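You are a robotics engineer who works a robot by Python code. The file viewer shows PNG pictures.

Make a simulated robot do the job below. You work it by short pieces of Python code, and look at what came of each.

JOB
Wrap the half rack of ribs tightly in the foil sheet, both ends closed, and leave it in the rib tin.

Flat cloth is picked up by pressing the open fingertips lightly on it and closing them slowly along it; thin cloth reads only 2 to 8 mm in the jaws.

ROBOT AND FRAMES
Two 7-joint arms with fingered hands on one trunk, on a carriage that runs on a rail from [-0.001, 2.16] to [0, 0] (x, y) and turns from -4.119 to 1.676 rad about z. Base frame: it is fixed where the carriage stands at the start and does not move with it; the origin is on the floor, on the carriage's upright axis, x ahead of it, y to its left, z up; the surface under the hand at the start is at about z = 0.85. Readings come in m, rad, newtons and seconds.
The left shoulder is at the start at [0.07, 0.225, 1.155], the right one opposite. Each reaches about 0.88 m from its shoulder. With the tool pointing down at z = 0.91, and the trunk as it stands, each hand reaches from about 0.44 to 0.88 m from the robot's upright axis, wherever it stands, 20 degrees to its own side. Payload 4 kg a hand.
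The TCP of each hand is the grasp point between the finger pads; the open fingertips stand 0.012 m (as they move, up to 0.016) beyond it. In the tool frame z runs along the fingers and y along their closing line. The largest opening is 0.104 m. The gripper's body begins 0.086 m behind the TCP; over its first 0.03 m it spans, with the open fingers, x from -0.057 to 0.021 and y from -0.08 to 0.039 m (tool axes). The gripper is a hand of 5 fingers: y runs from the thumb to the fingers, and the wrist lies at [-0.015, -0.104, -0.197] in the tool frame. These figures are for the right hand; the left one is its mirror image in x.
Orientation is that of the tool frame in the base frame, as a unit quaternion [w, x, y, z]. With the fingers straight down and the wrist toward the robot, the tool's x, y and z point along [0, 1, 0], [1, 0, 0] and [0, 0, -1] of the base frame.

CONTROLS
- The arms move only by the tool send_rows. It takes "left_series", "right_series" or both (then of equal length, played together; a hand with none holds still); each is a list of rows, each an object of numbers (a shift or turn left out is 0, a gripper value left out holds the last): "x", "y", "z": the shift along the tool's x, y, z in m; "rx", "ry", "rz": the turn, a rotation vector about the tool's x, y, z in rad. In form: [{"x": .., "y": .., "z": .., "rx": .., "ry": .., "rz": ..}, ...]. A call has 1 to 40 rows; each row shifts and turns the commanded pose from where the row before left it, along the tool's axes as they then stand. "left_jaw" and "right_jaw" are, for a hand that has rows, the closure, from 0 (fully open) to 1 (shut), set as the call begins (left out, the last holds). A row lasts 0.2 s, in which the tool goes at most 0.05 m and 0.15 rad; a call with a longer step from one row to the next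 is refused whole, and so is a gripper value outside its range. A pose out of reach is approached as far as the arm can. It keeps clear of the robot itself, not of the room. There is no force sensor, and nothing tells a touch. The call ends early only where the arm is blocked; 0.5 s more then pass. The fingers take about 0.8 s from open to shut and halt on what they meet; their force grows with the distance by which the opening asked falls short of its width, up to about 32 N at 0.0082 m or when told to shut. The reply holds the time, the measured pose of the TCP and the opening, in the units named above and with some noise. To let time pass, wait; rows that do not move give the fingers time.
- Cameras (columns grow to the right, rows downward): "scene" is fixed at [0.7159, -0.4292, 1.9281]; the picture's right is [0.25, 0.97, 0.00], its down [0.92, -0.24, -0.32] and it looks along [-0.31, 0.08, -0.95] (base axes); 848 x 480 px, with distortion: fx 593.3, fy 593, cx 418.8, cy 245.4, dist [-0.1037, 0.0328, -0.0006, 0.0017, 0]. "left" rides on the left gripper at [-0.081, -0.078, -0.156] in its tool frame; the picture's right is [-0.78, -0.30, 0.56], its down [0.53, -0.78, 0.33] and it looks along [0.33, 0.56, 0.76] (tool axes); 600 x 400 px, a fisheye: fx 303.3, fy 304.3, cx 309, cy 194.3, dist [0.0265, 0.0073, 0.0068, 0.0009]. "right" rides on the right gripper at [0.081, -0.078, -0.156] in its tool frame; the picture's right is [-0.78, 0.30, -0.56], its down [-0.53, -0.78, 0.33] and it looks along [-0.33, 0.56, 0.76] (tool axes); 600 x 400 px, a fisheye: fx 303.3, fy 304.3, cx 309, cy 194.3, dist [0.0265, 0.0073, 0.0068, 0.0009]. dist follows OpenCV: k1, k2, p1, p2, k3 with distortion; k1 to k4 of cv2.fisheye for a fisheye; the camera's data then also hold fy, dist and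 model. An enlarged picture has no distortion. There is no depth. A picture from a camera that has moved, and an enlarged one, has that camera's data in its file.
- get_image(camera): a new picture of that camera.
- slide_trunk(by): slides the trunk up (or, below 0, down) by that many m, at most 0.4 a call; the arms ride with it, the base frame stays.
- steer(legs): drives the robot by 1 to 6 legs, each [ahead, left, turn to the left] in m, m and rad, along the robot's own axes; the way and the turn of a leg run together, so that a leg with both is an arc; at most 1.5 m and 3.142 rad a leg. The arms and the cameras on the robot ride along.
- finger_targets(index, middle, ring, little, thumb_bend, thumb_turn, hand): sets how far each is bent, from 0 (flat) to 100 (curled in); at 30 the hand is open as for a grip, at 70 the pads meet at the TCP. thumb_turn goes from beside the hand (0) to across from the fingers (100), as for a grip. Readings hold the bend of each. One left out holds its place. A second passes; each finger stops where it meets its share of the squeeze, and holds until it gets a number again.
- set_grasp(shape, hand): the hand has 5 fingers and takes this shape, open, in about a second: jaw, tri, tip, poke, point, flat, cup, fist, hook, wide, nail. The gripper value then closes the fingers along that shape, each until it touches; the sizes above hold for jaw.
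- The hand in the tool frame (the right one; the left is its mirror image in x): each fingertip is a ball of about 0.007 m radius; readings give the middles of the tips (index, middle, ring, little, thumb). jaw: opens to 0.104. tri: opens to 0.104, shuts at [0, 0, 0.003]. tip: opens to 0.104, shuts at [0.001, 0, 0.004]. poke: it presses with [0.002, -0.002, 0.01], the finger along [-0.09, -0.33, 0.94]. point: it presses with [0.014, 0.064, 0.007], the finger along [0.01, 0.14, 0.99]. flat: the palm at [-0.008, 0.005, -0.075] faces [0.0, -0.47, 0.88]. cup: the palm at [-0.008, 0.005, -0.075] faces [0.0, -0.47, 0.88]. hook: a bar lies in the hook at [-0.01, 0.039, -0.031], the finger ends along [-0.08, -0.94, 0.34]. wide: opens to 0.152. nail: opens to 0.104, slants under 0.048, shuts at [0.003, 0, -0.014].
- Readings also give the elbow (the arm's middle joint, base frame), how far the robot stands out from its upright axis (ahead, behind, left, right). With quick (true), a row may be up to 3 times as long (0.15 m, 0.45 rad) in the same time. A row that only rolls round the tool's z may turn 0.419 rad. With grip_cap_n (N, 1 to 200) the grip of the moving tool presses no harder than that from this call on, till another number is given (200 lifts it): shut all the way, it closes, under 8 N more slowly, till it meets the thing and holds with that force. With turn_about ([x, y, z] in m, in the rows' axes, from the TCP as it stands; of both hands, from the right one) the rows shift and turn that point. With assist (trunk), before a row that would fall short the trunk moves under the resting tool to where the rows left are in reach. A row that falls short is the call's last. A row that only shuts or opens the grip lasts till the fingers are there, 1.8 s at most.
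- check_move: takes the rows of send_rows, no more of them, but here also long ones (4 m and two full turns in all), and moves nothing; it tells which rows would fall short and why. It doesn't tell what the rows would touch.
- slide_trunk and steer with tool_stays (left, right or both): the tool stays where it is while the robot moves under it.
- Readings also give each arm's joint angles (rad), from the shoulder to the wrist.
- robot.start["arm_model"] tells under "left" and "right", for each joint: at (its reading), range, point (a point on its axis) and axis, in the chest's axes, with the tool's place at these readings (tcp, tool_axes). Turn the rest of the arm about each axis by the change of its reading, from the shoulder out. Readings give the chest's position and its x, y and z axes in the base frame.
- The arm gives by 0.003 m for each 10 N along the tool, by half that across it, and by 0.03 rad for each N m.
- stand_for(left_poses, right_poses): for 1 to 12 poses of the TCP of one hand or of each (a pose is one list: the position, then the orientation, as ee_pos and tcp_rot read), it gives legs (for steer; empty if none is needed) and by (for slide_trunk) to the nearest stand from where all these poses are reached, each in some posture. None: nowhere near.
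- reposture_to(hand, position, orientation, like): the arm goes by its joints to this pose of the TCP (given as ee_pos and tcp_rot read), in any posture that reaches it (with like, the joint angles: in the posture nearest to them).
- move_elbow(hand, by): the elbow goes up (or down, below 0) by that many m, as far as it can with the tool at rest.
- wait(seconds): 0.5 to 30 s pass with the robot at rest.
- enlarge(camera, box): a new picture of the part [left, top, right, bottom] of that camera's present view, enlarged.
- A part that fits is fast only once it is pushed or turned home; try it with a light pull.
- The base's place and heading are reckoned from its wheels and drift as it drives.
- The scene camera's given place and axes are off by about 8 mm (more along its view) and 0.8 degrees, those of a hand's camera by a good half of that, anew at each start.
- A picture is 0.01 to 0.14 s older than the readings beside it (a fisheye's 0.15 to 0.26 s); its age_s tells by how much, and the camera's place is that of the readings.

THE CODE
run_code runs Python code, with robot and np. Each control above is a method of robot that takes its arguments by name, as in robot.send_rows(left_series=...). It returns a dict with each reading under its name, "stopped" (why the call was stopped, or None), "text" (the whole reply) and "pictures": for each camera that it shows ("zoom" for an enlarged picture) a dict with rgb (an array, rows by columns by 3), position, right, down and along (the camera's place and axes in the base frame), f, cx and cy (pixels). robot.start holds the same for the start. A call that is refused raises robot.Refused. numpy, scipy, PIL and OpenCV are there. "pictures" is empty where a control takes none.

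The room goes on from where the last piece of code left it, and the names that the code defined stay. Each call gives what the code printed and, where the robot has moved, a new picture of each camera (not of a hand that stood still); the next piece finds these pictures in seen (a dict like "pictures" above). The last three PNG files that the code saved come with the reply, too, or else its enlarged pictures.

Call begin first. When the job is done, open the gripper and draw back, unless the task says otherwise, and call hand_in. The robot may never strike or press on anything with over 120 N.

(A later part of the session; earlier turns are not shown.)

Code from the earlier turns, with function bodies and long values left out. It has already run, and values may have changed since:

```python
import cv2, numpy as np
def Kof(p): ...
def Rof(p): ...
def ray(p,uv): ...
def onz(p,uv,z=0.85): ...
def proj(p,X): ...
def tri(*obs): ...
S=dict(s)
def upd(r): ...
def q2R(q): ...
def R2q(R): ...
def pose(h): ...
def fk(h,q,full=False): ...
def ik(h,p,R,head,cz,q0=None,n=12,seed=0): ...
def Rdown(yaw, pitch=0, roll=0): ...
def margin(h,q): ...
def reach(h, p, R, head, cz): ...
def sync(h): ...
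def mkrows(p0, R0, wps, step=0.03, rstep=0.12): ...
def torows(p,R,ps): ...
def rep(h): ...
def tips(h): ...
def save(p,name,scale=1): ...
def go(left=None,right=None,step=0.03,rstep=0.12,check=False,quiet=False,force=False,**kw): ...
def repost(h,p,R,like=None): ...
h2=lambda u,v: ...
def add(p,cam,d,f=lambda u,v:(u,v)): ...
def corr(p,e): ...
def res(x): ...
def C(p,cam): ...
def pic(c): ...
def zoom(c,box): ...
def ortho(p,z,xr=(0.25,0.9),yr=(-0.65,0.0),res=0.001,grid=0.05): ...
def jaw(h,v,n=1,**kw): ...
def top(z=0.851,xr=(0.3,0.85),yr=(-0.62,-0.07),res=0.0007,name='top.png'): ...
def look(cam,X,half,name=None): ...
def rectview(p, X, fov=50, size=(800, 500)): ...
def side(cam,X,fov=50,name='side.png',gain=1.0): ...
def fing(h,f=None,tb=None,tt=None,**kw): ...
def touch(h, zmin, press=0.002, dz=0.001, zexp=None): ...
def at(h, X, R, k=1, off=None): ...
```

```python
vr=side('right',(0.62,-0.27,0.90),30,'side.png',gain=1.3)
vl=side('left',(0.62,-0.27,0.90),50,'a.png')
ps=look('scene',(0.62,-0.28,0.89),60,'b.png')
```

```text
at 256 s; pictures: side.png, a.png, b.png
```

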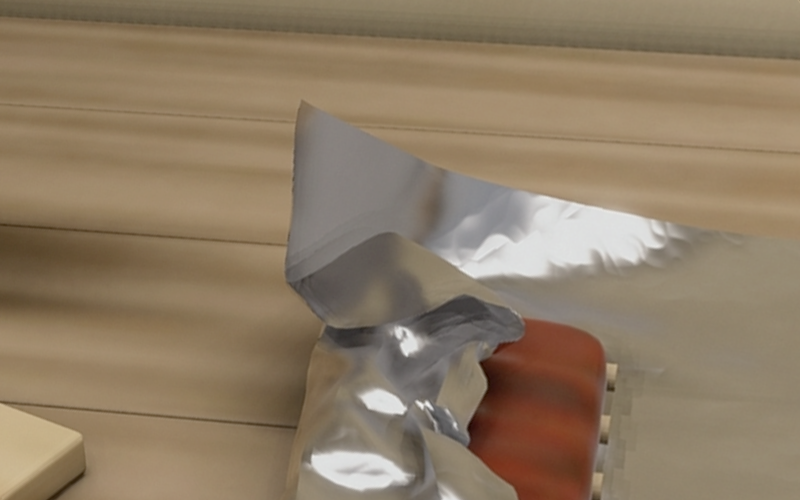

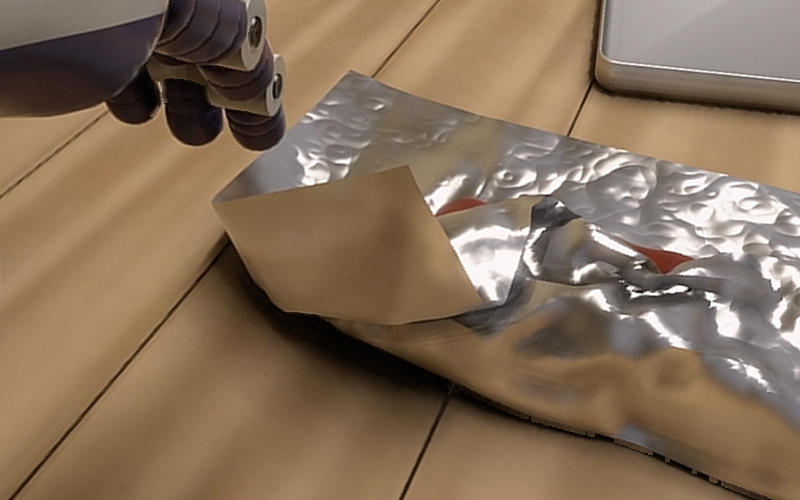

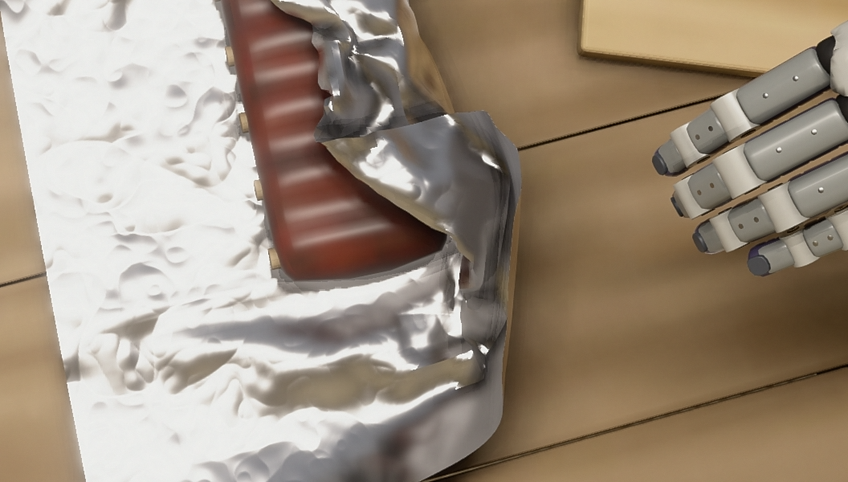

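```python
print('corner',tri((vr,(302,99)),(vl,(409,166))),tri((vr,(302,99)),(vl,(409,166)),(ps,(520,160))))
print('bend far',tri((vr,(440,168)),(vl,(213,204))),tri((vl,(213,204)),(ps,(497,430))))
print('bend near',tri((vr,(287,280)),(vl,(487,308))),tri((vr,(287,280)),(vl,(487,308)),(ps,(490,113))))
print('kink',tri((vr,(522,325)),(vl,(548,198)),(ps,(317,138))))
print('FR',tri((vl,(351,70)),(pic('right'),(305,186))))
```

```text
corner (array([ 0.6053, -0.242 ,  0.96  ]), [0.0013, 0.0013]) (array([ 0.6055, -0.2414,  0.9601]), [0.0014, 0.0014, 0.0008])
bend far (array([ 0.7072, -0.2742,  0.8924]), [0.0017, 0.0017]) (array([ 0.7059, -0.2723,  0.8963]), [0.0001, 0.0001])
bend near (array([ 0.5762, -0.2411,  0.9105]), [0.0002, 0.0002]) (array([ 0.5766, -0.2398,  0.9109]), [0.0013, 0.001, 0.0019])
kink (array([ 0.5704, -0.3144,  0.9058]), [0.0018, 0.0033, 0.0022])
FR (array([ 0.7221, -0.4469,  0.8645]), [0.0027, 0.0027])
at 256 s; pictures: none, as the robot has not moved
```

```python
upd(robot.set_grasp(shape='jaw',hand='left')); jaw('left',0.55,3)
go(left=[((0.611,-0.244,1.0),Rdown(-100)),((0.611,-0.245,0.939),None,6)])
side('right',(0.62,-0.27,0.90),35,'a.png',gain=1.3)
jaw('left',1.0,8,grip_cap_n=5); print(S['left_grip_width'],S['left_bend'])
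side('right',(0.62,-0.27,0.90),35,'side.png',gain=1.3);
```

```text
left pos [ 0.6102 -0.2471  0.9403] err mm [-0.8 -2.1  1.3] rot err [-0.002  0.002  0.002] w 0.0467 q [ 1.32  0.46 -1.18  1.2   1.62 -1.2  -0.61] cz 1.1565
0.0002 [67.0, 71.0, 72.0, 72.0, 70.0, 100.0]
at 265 s; pictures: scene, left, a.png, side.png
```

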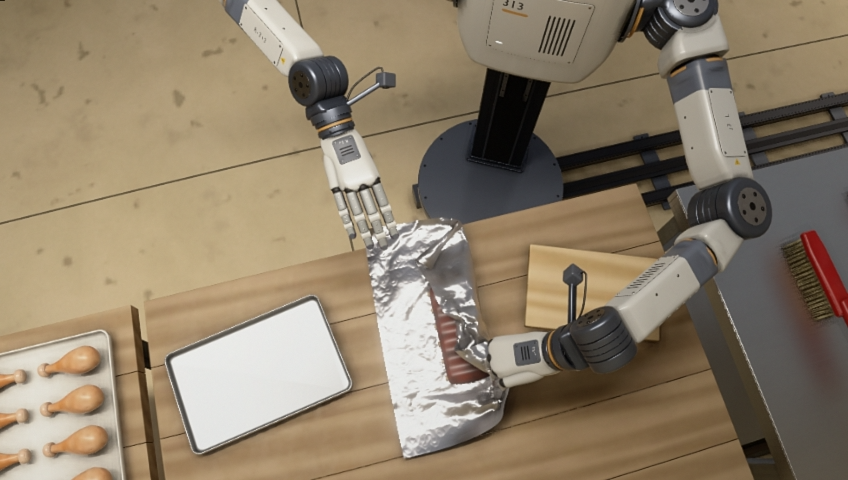

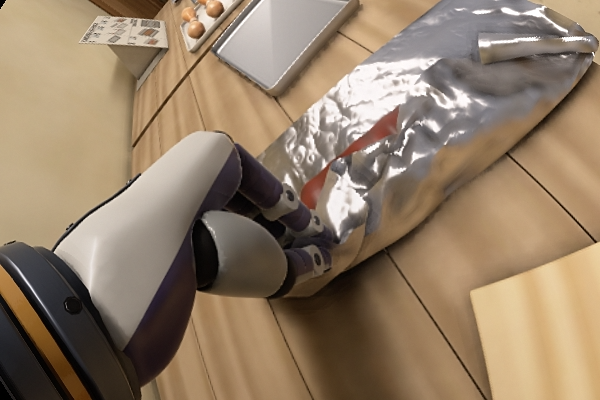

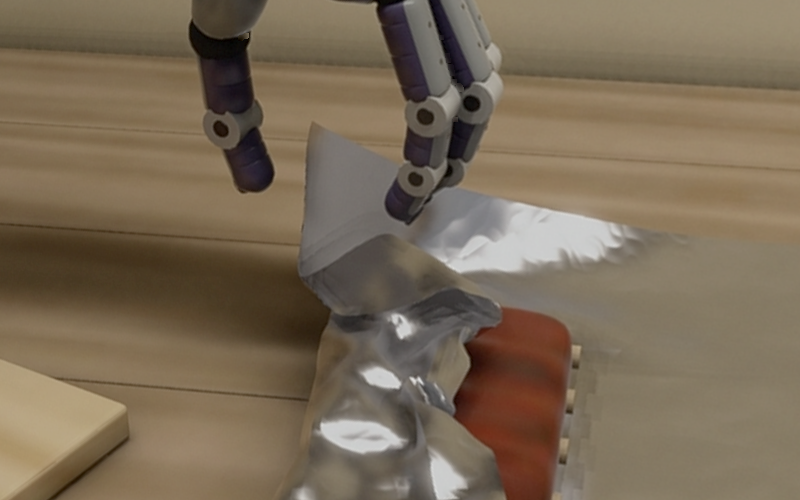

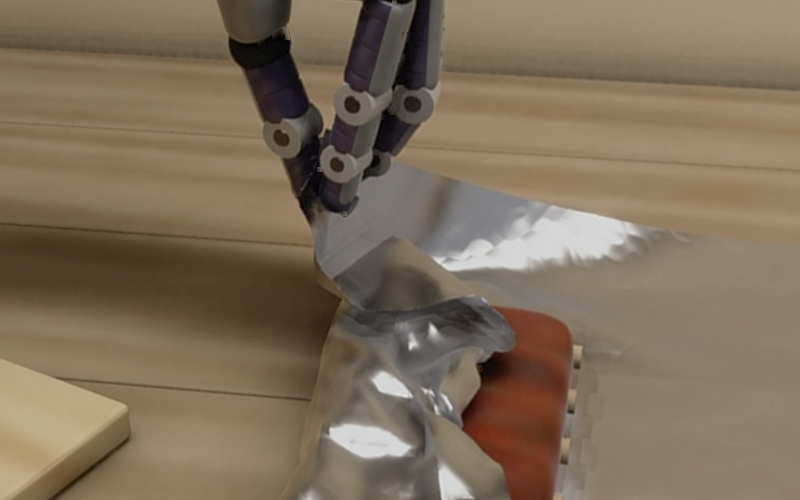

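```python
go(left=[((0.65,-0.265,0.946),Rdown(-88),6),((0.68,-0.295,0.936),Rdown(-75),6)])
side('right',(0.62,-0.29,0.89),40,'side.png',gain=1.3); look('left',(0.64,-0.29,0.89),130,'a.png');top(0.875,xr=(0.25,0.8));
```

```text
left pos [ 0.6809 -0.2947  0.9366] err mm [0.9 0.3 0.6] rot err [-0.001  0.004 -0.003] w 0.0002 q [ 1.38  0.29 -1.22  0.89  1.42 -1.07 -0.3 ] cz 1.1564
at 270 s; pictures: scene, left, side.png, a.png, top.png
```

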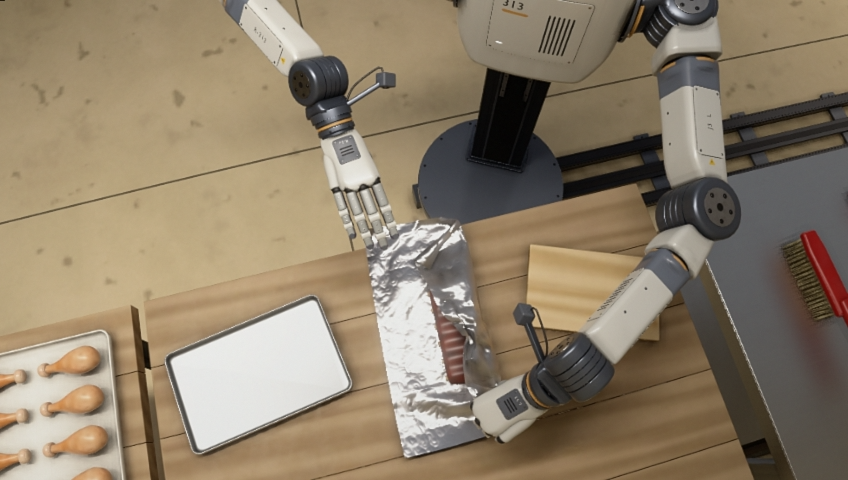

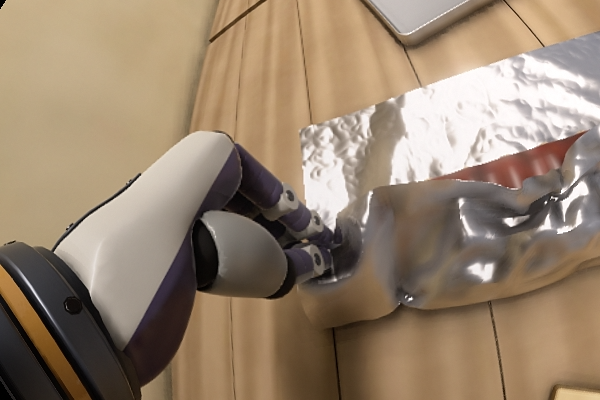

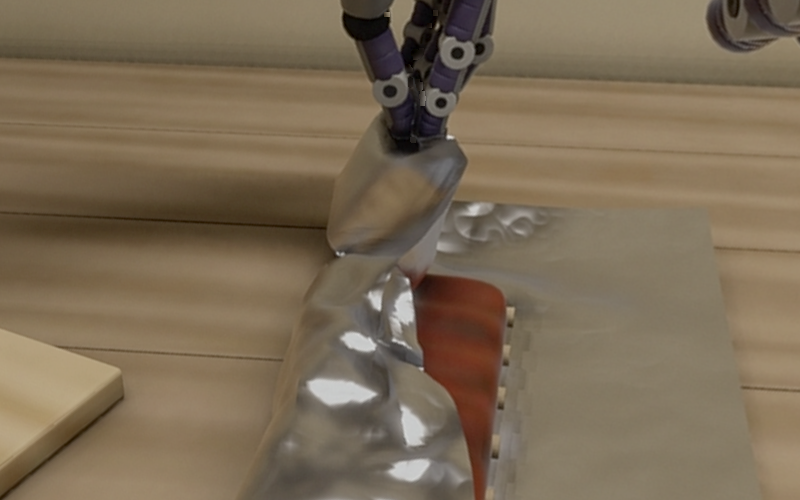

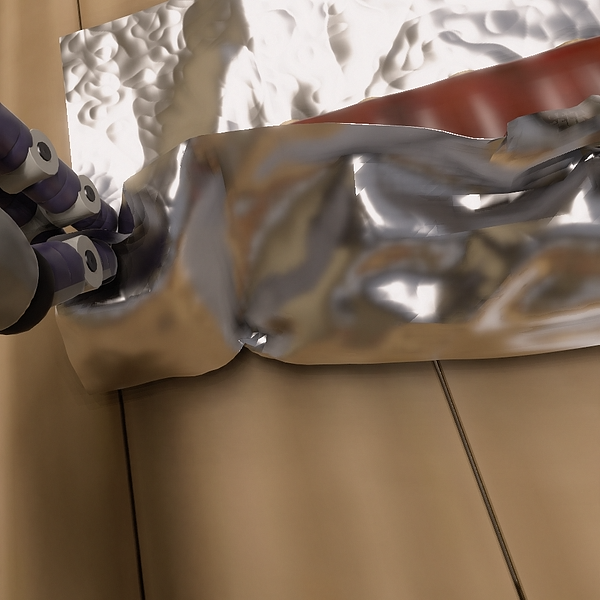

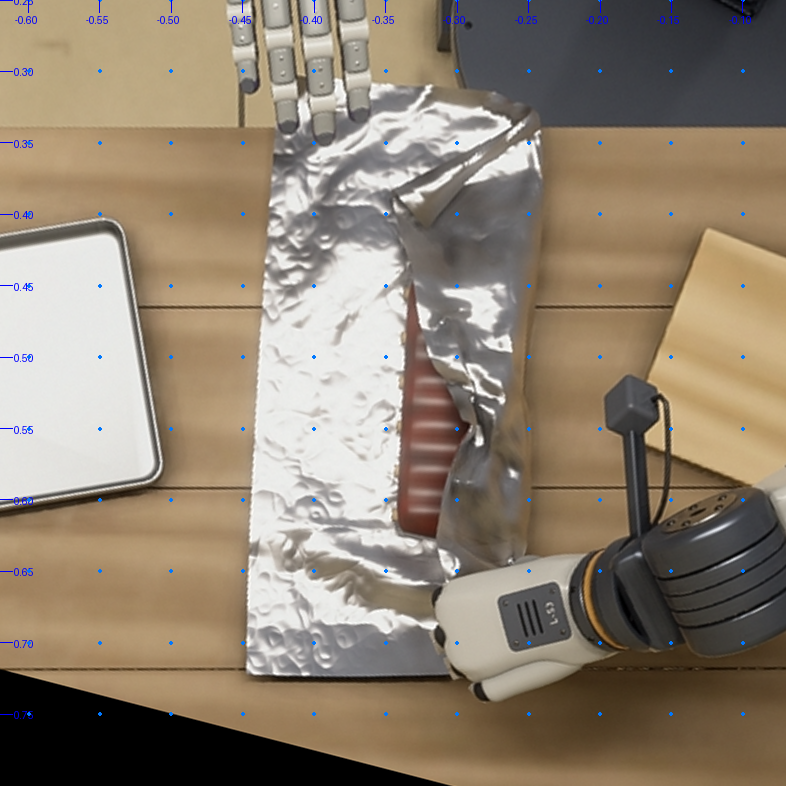

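```python
go(left=[((0.70,-0.325,0.918),Rdown(-62,6),6),((0.705,-0.352,0.888),Rdown(-55,10),6)])
side('right',(0.62,-0.30,0.89),40,'side.png',gain=1.3); look('left',(0.63,-0.30,0.88),150,'a.png');top(0.875,xr=(0.25,0.8));
```

```text
left pos [ 0.7045 -0.3504  0.8891] err mm [-0.5  1.6  1.1] rot err [ 0.001  0.003 -0.001] w 0.0002 q [ 1.32  0.19 -1.31  0.83  1.09 -0.74  0.22] cz 1.158
at 276 s; pictures: scene, left, side.png, a.png, top.png
```

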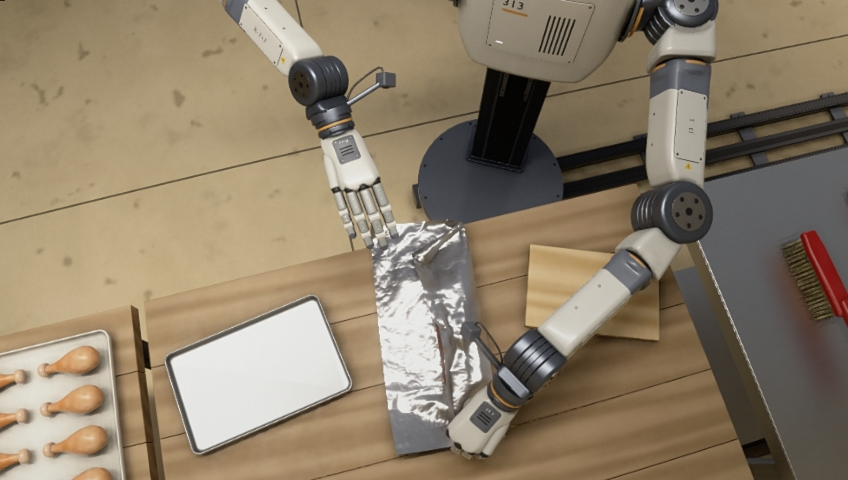

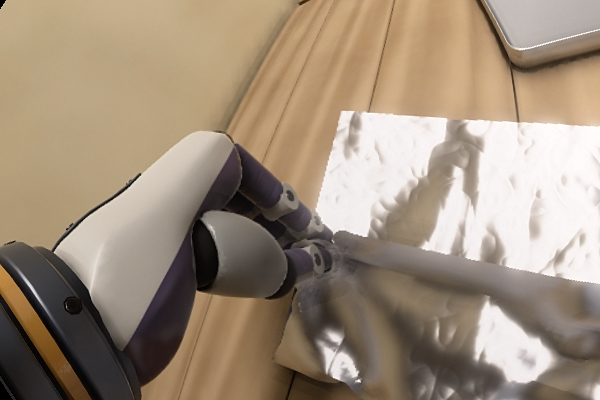

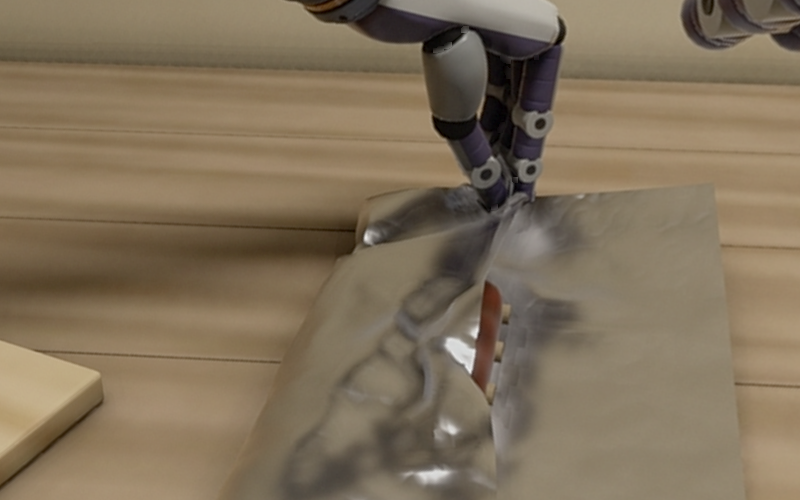

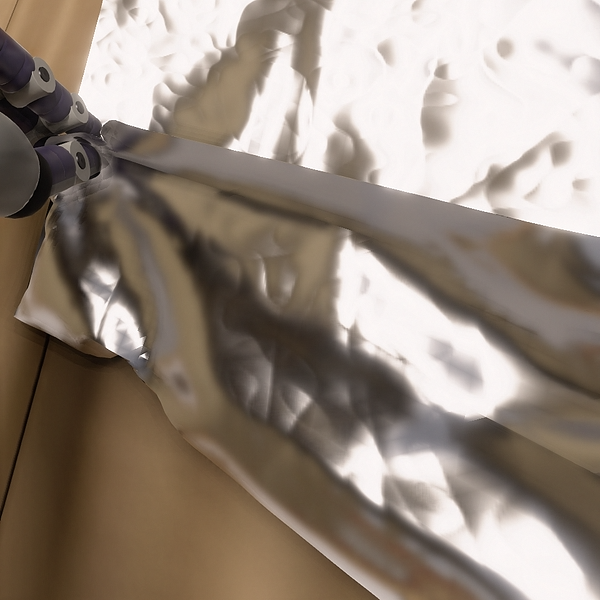

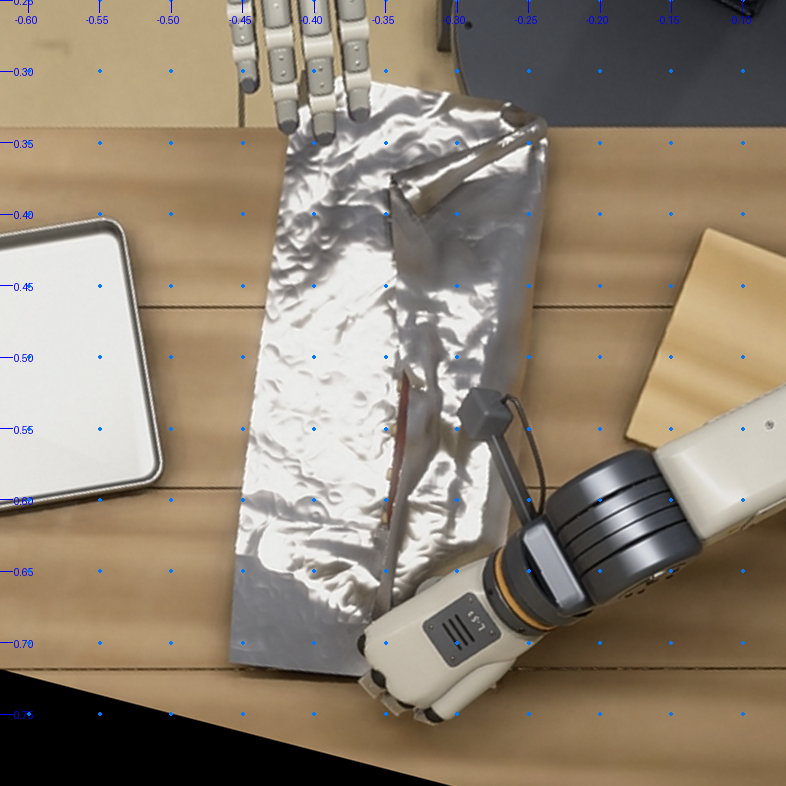

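```python
go(left=[((0.70,-0.351,0.872),None,4)])
jaw('left',0.65,4)
go(left=[((0.70,-0.345,0.93),None,5),((0.62,-0.12,0.98),Rdown(-80,10))])
side('right',(0.53,-0.30,0.87),70,'side.png',gain=1.3);top(0.875,xr=(0.25,0.8));side('left',(0.58,-0.30,0.88),85,'a.png');
```

```text
left pos [ 0.7    -0.3503  0.8732] err mm [0.  0.7 1.2] rot err [ 0.001  0.003 -0.001] w 0.0002 q [ 1.29  0.19 -1.32  0.83  1.07 -0.72  0.23] cz 1.158
left pos [ 0.6185 -0.119   0.9821] err mm [-1.5  1.   2.1] rot err [-0.003  0.001  0.002] w 0.0359 q [ 1.26  0.96 -1.15  1.7   1.6  -0.95 -0.25] cz 1.1559
at 282 s; pictures: scene, left, side.png, top.png, a.png
```

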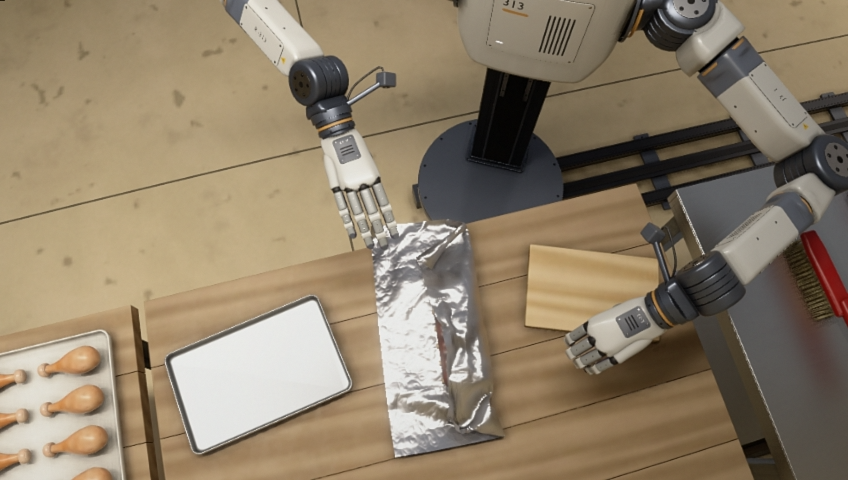

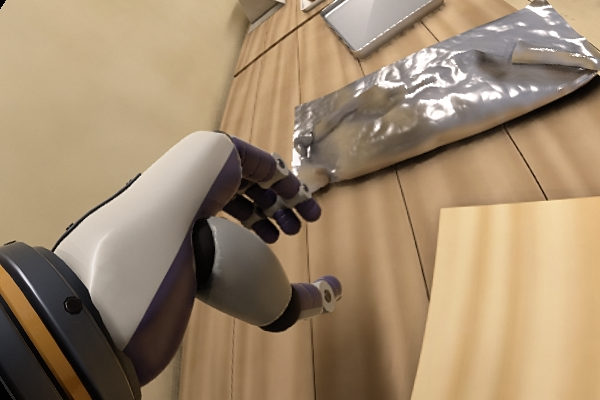

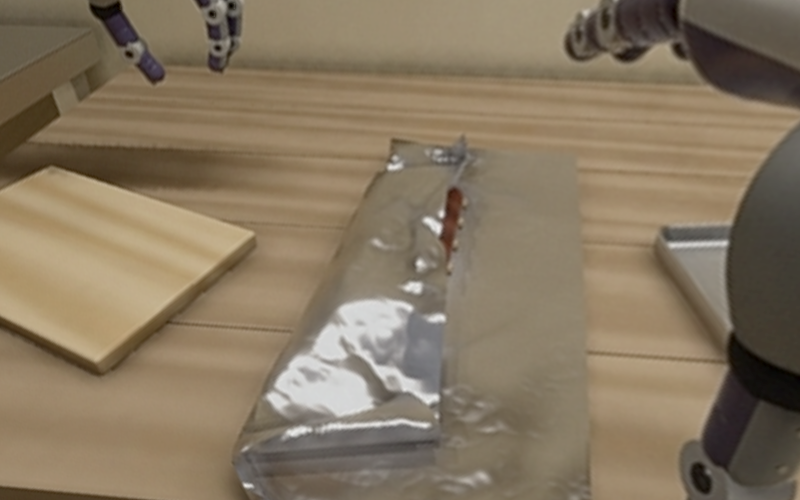

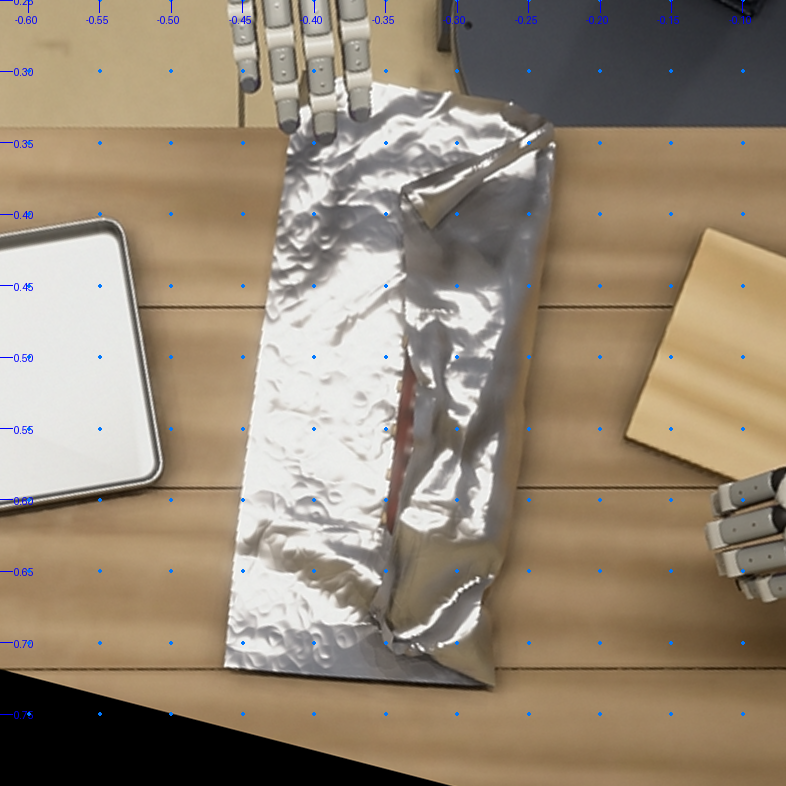

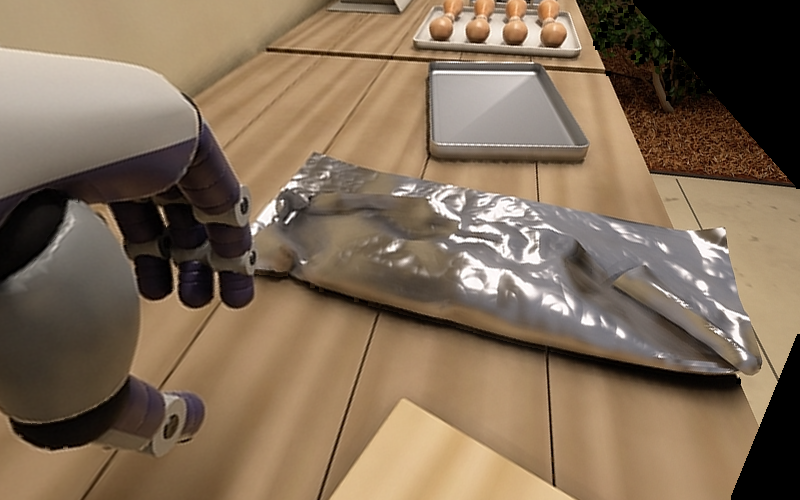

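```python
jaw('left',0.0,3)
Rr=Rdown(45,0)
go(right=[at('right',(0.33,-0.47,0.96),Rr)])
side('right',(0.42,-0.40,0.86),80,'side.png',gain=1.3);top(0.86,xr=(0.25,0.8)); print(S['right_elbow'],tips('right'))
```

```text
right pos [ 0.2599 -0.5278  0.9487] err mm [ 2.2 -1.  -4.2] rot err [ 0.003  0.003 -0.003] w 0.1496 q [ 1.74  1.35 -1.8   1.76  2.14 -1.11 -1.02] cz 1.1559
[-0.1199, -0.5618, 1.1684] [[ 0.3139 -0.4604  0.963 ]
 [ 0.3324 -0.4713  0.9558]
 [ 0.3435 -0.4881  0.9611]
 [ 0.3447 -0.5132  0.9782]
 [ 0.1988 -0.5788  0.9563]]
at 290 s; pictures: scene, right, left, side.png, top.png
```

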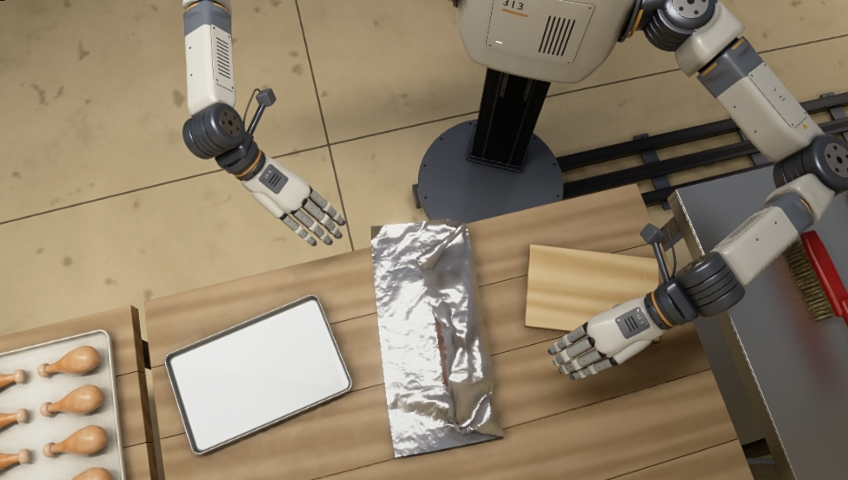

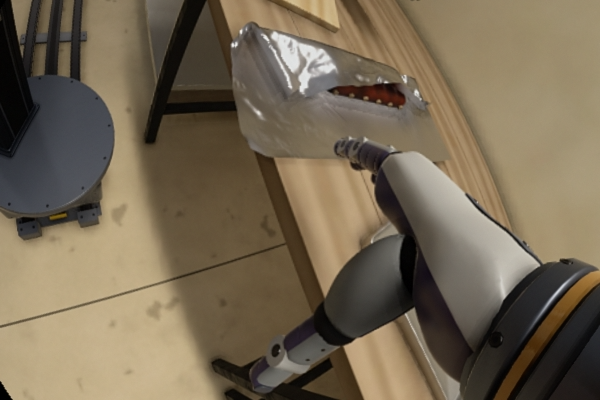

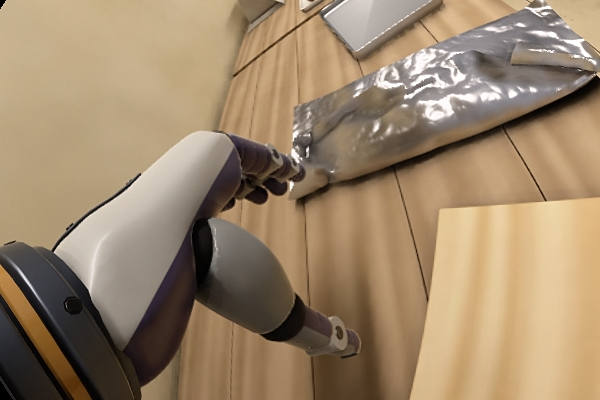

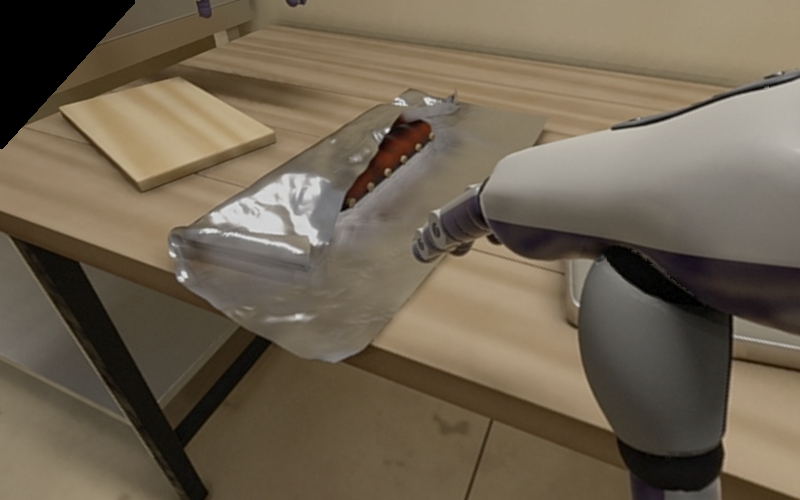

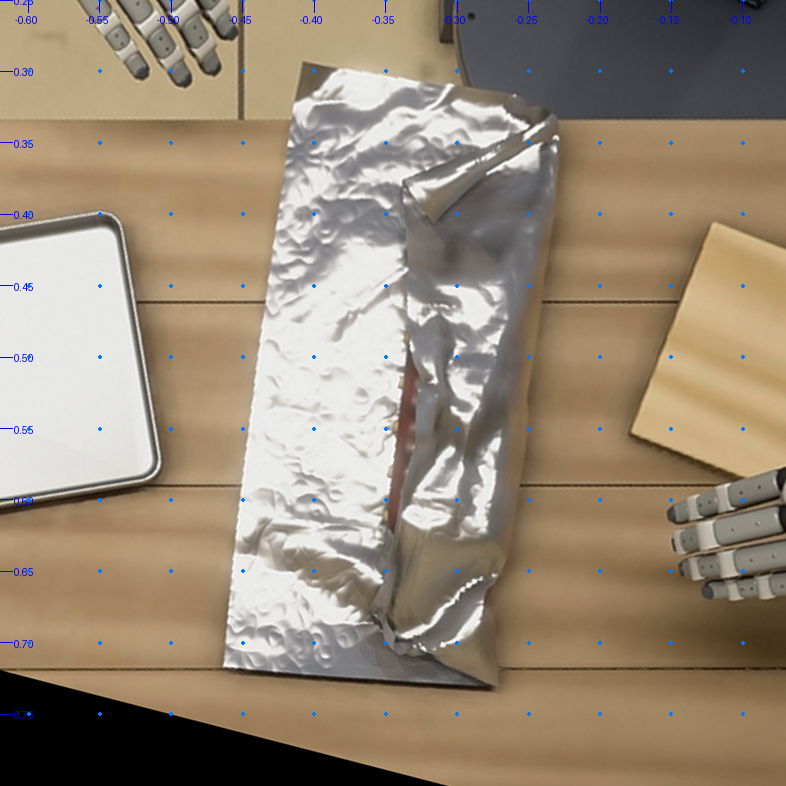

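```python
fing('left',15,5,97);fing('left',15,5,97);fing('left',15,5,97);print(S['left_fingertips'])
R=Rdown(-96,-2)
go(left=[at('left',(0.575,-0.27,0.95),R),at('left',(0.575,-0.275,0.899),R)+(4,),at('left',(0.572,-0.31,0.896),R)+(4,),at('left',(0.57,-0.335,0.893),R)+(3,)])
side('right',(0.56,-0.32,0.88),45,'a.png',gain=1.3)
go(left=[at('left',(0.568,-0.352,0.884),R)+(3,),at('left',(0.568,-0.352,0.92),R)+(3,),at('left',(0.645,-0.285,0.92),Rdown(-90,-2)),at('left',(0.645,-0.29,0.893),Rdown(-90,-2))+(3,),at('left',(0.642,-0.34,0.888),Rdown(-88,-2))+(5,),at('left',(0.642,-0.358,0.876),Rdown(-88,-2))+(3,),at('left',(0.64,-0.35,0.93),Rdown(-88,-2))+(3,)])
side('right',(0.56,-0.32,0.88),45,'side.png',gain=1.3)
```

```text
[[-0.0073, 0.0553, 0.0042], [0.0106, 0.084, -0.0032], [0.0301, 0.079, -0.0088], [0.0456, 0.0564, -0.0199], [-0.0065, -0.077, -0.0053]]
left pos [ 0.5682 -0.2491  0.8985] err mm [-0.   1.2  5.8] rot err [-0.013  0.001 -0.001] w 0.1098 q [ 1.3   0.51 -1.32  1.38  1.54 -1.05 -0.4 ] cz 1.1593
left pos [ 0.625  -0.2657  0.9304] err mm [-1.5  0.7  0.7] rot err [-0.005  0.001 -0.003] w 0.1105 q [ 1.37  0.42 -1.28  1.16  1.54 -1.1  -0.39] cz 1.16
at 305 s; pictures: scene, left, a.png, side.png
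```

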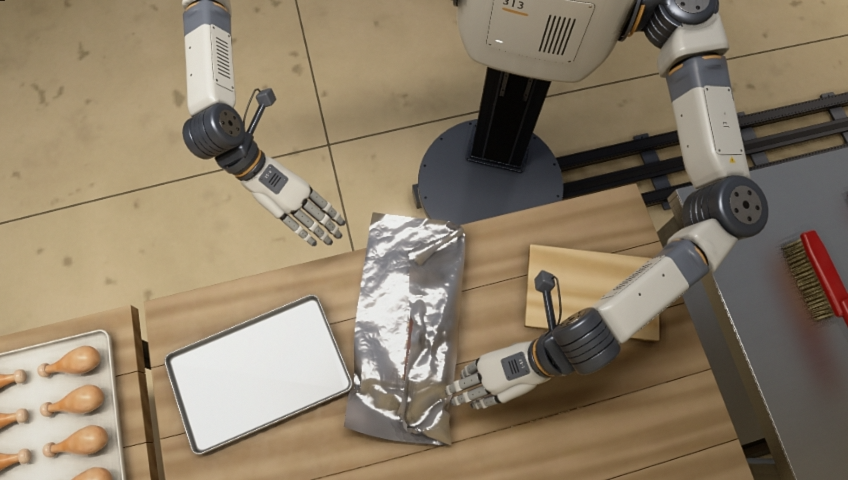

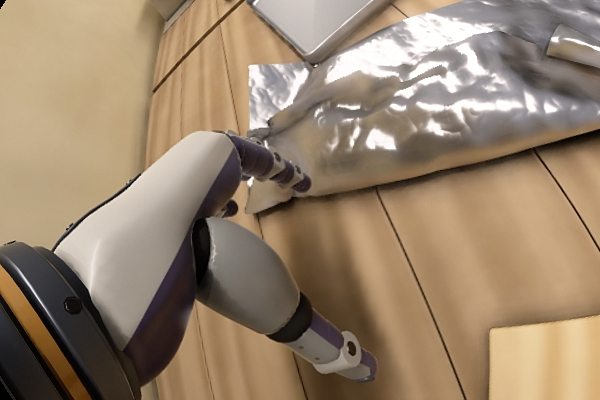

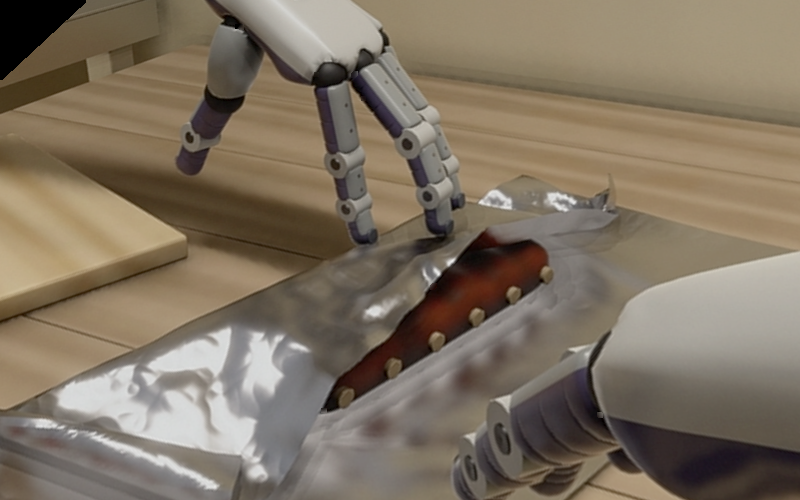

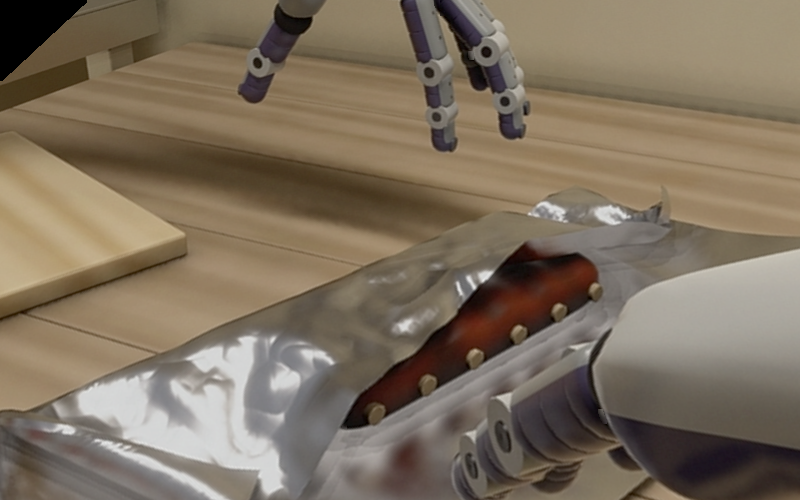

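```python
go(left=[((0.60,-0.15,0.99),Rdown(-85,0))])
top(0.865,xr=(0.22,0.77));side('left',(0.52,-0.38,0.87),85,'a.png');side('right',(0.48,-0.40,0.87),70,'side.png',gain=1.3)
print(S['left_bend'])
```

```text
left pos [ 0.5973 -0.1473  0.9906] err mm [-2.7  2.7  0.6] rot err [-0.002  0.002 -0.001] w 0.1116 q [ 1.38  0.81 -1.22  1.63  1.58 -1.16 -0.22] cz 1.1621
[34.0, 15.0, 15.0, 19.0, 2.0, 95.0]
at 307 s; pictures: scene, left, top.png, a.png, side.png
```

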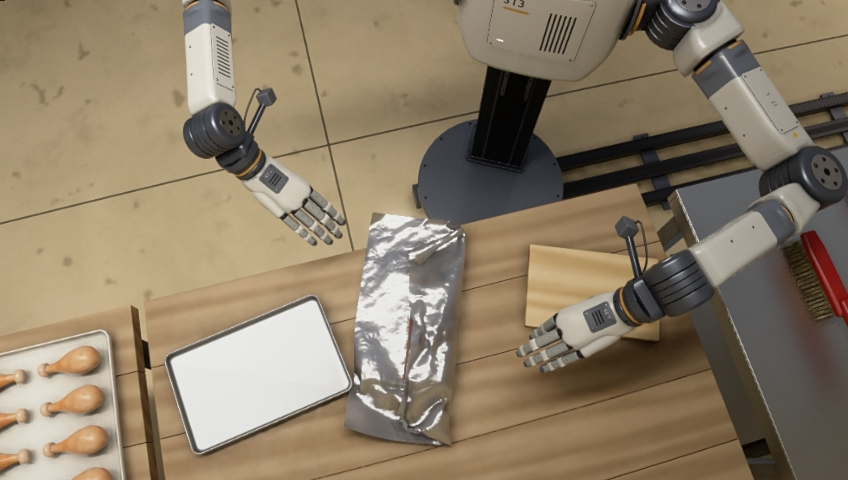

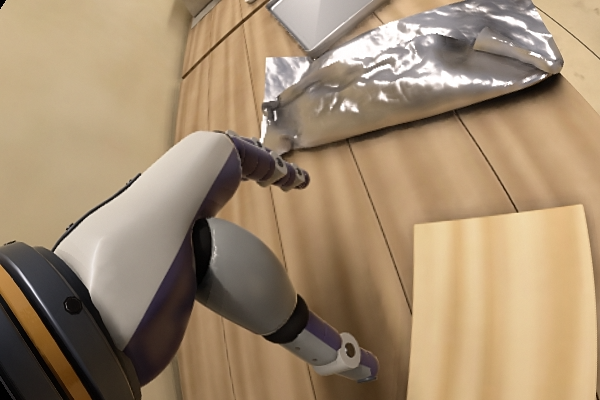

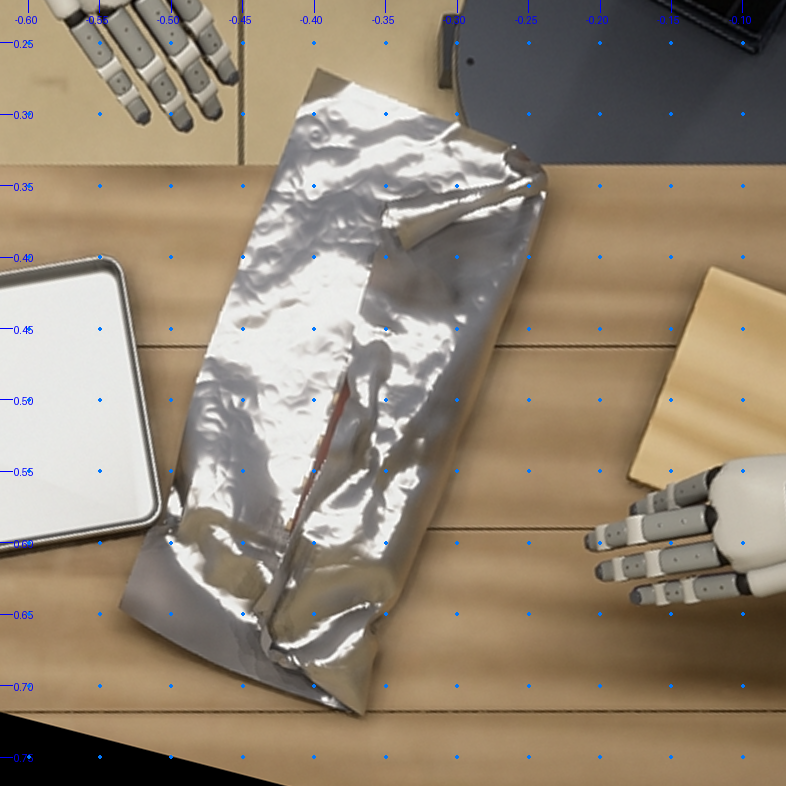

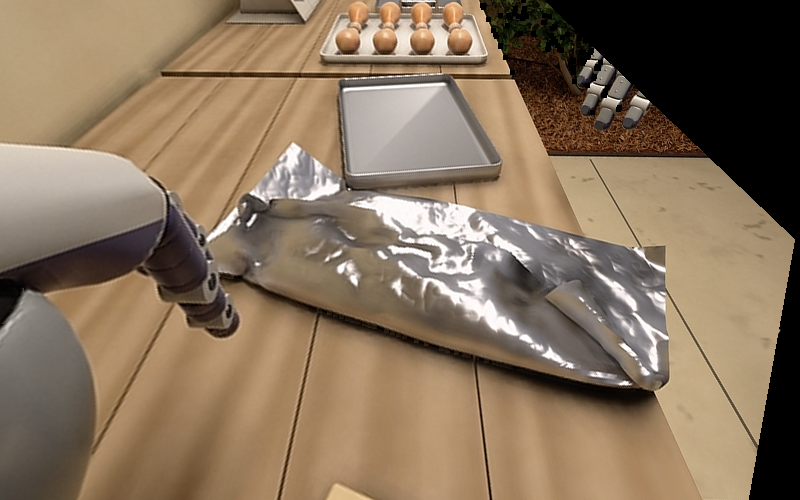

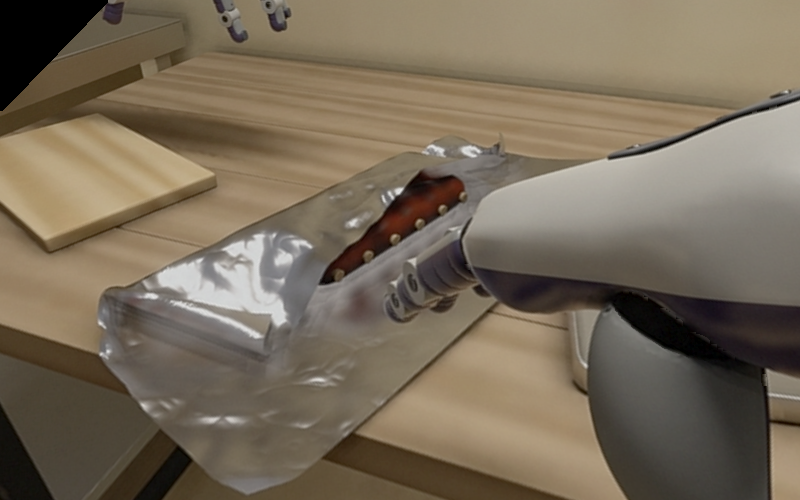

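```python
upd(robot.set_grasp(shape='wide',hand='left')); jaw('left',0.15,3); print(S['left_grip_width'],S['left_fingertips'])
def shiftgrasp(c,a,c2,a2,z=0.864,cap=10,lift=0.002,leave=True):
    u=np.array([np.cos(np.radians(a)),np.sin(np.radians(a))]); u2=np.array([np.cos(np.radians(a2)),np.sin(np.radians(a2))])
    g=np.array(c)-0.006*u; g2=np.array(c2)-0.006*u2
    go(left=[((g[0],g[1],0.96),Rdown(a-90)),((g[0],g[1],0.90),None,3),((g[0],g[1],z),None,5)])
    jaw('left',1.0,4,grip_cap_n=cap); print(S['left_grip_width'])
    n=int(np.ceil(np.linalg.norm(g2-g)/0.01))
    go(left=[((g2[0],g2[1],z+lift),Rdown(a2-90),n)]); print(S['left_grip_width'])
    jaw('left',0.1,4)
    go(left=[((g2[0],g2[1],0.96),None,5)])
shiftgrasp((0.527,-0.3495),-20,(0.525,-0.285),-14)
go(left=[((0.60,-0.10,0.99),Rdown(-85,0))])
top(0.865,xr=(0.22,0.77));side('left',(0.52,-0.33,0.87),85,'a.png');side('right',(0.48,-0.35,0.87),70,'side.png',gain=1.3);
```

```text
0.1296 [[-0.0065, 0.0709, -0.0061], [0.0117, 0.0723, -0.0041], [0.027, 0.0722, -0.0088], [0.0426, 0.0685, -0.0287], [-0.0004, -0.0714, -0.006]]
left pos [ 0.5202 -0.3481  0.8668] err mm [-1.2 -0.7  2.8] rot err [-0.001 -0.004 -0.003] w 0.1296 q [ 1.26  0.19 -1.29  1.08  1.59 -1.08 -0.68] cz 1.1535
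0.0851
left pos [ 0.5183 -0.2826  0.866 ] err mm [-0.9  0.9  0. ] rot err [-0.007 -0.005 -0.   ] w 0.0842 q [ 1.23  0.43 -1.32  1.4   1.51 -1.02 -0.46] cz 1.156
0.0842
left pos [ 0.5177 -0.2839  0.961 ] err mm [-1.5 -0.4  1. ] rot err [-0.006 -0.003 -0.002] w 0.1388 q [ 1.37  0.43 -1.26  1.44  1.59 -1.16 -0.38] cz 1.1555
left pos [ 0.5992 -0.0995  0.9932] err mm [-0.8  0.5  3.2] rot err [-0.006 -0.004  0.001] w 0.1388 q [ 1.34  0.94 -1.17  1.71  1.63 -1.17 -0.27] cz 1.159
at 323 s; pictures: scene, left, top.png, a.png, side.png
```

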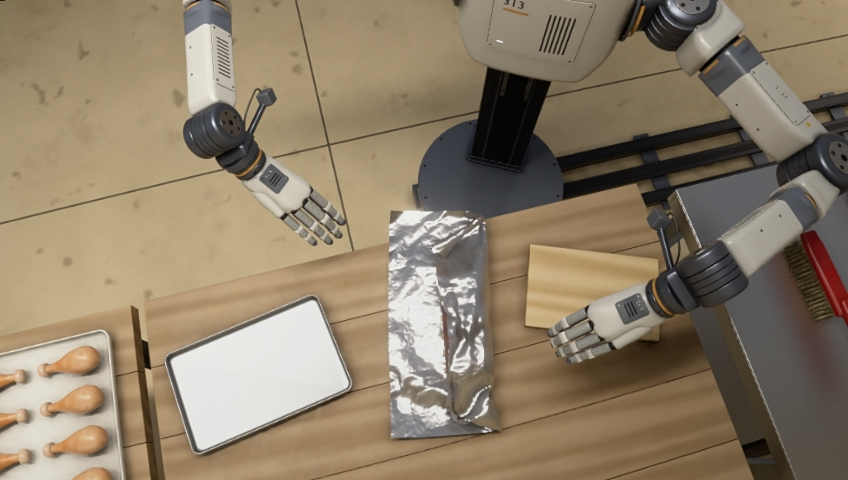

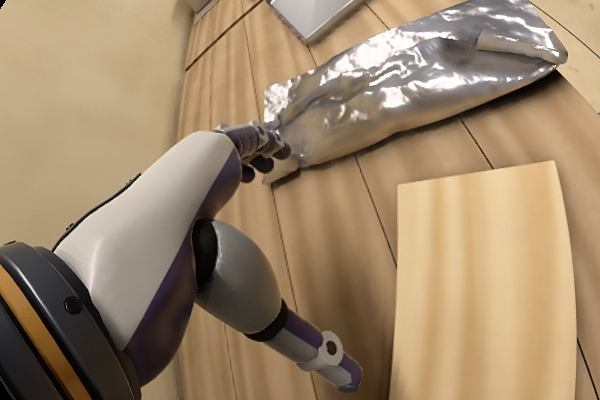

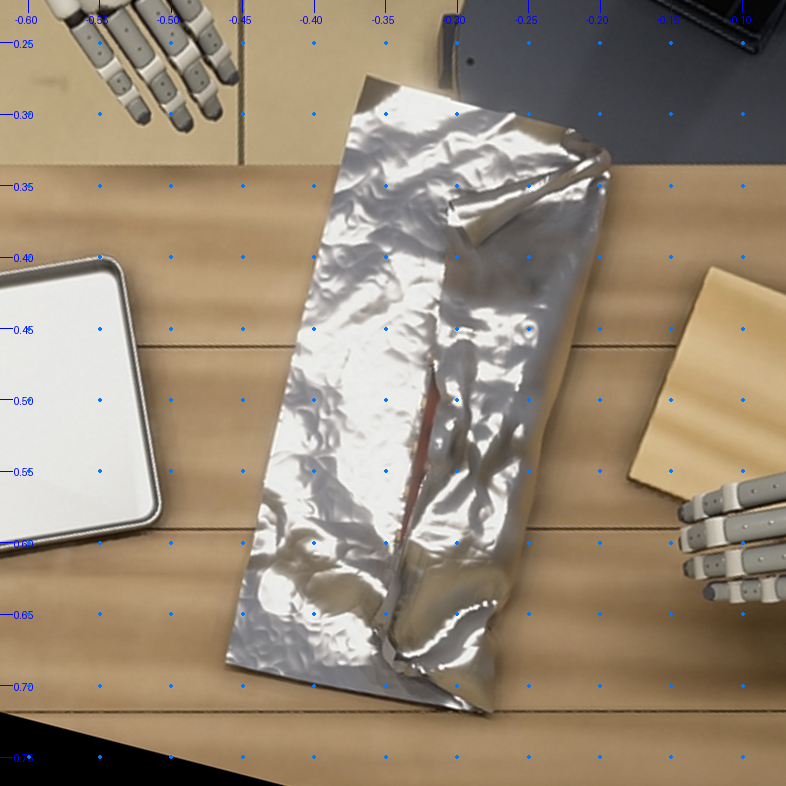

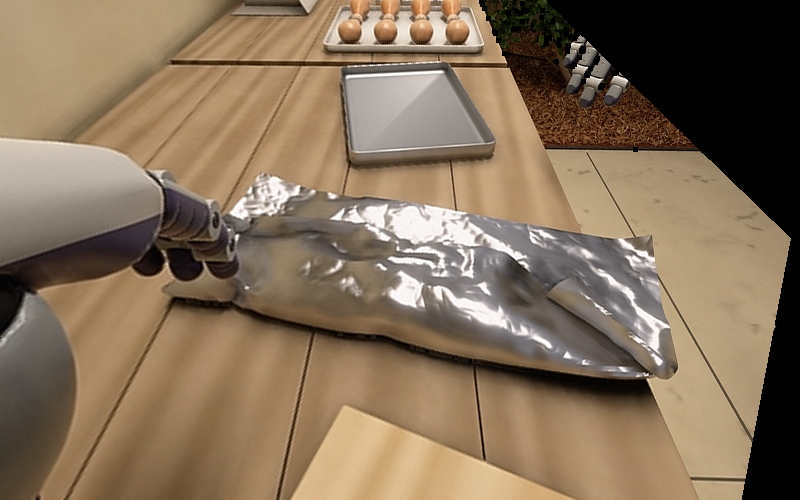

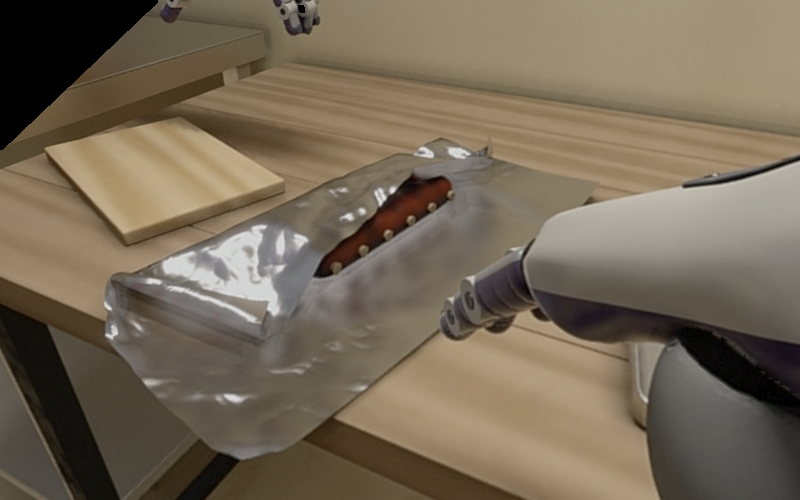

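```python
AC=np.array([0.525,-0.283]); AA=-14
def W(u,n,z):
    a=np.radians(AA); return np.array([AC[0]+u*np.cos(a)-n*np.sin(a),AC[1]+u*np.sin(a)+n*np.cos(a),z])
def UN(X):
    a=np.radians(AA); d=np.array(X[:2])-AC; return np.array([d[0]*np.cos(a)+d[1]*np.sin(a),-d[0]*np.sin(a)+d[1]*np.cos(a)]+list(X[2:]))
Rr=Rdown(55,3)
go(right=[at('right',(0.29,-0.44,0.93),Rr),at('right',(0.29,-0.43,0.835),Rr)+(5,)])
print(tips('right'))
side('right',(0.36,-0.36,0.86),80,'side.png',gain=1.3)
print(W(-0.19,-0.11,0))
```

```text
right pos [ 0.229  -0.4978  0.8217] err mm [ 0.1  0.3 -1.4] rot err [-0.003  0.003 -0.001] w 0.1496 q [ 1.5   1.33 -1.93  1.75  2.23 -0.9  -1.42] cz 1.1588
[[ 0.2698 -0.4226  0.84  ]
 [ 0.2902 -0.4298  0.8332]
 [ 0.3039 -0.4446  0.8384]
 [ 0.309  -0.4697  0.8547]
 [ 0.1776 -0.559   0.8255]]
[ 0.314  -0.3438  0.    ]
at 325 s; pictures: scene, right, side.png
```

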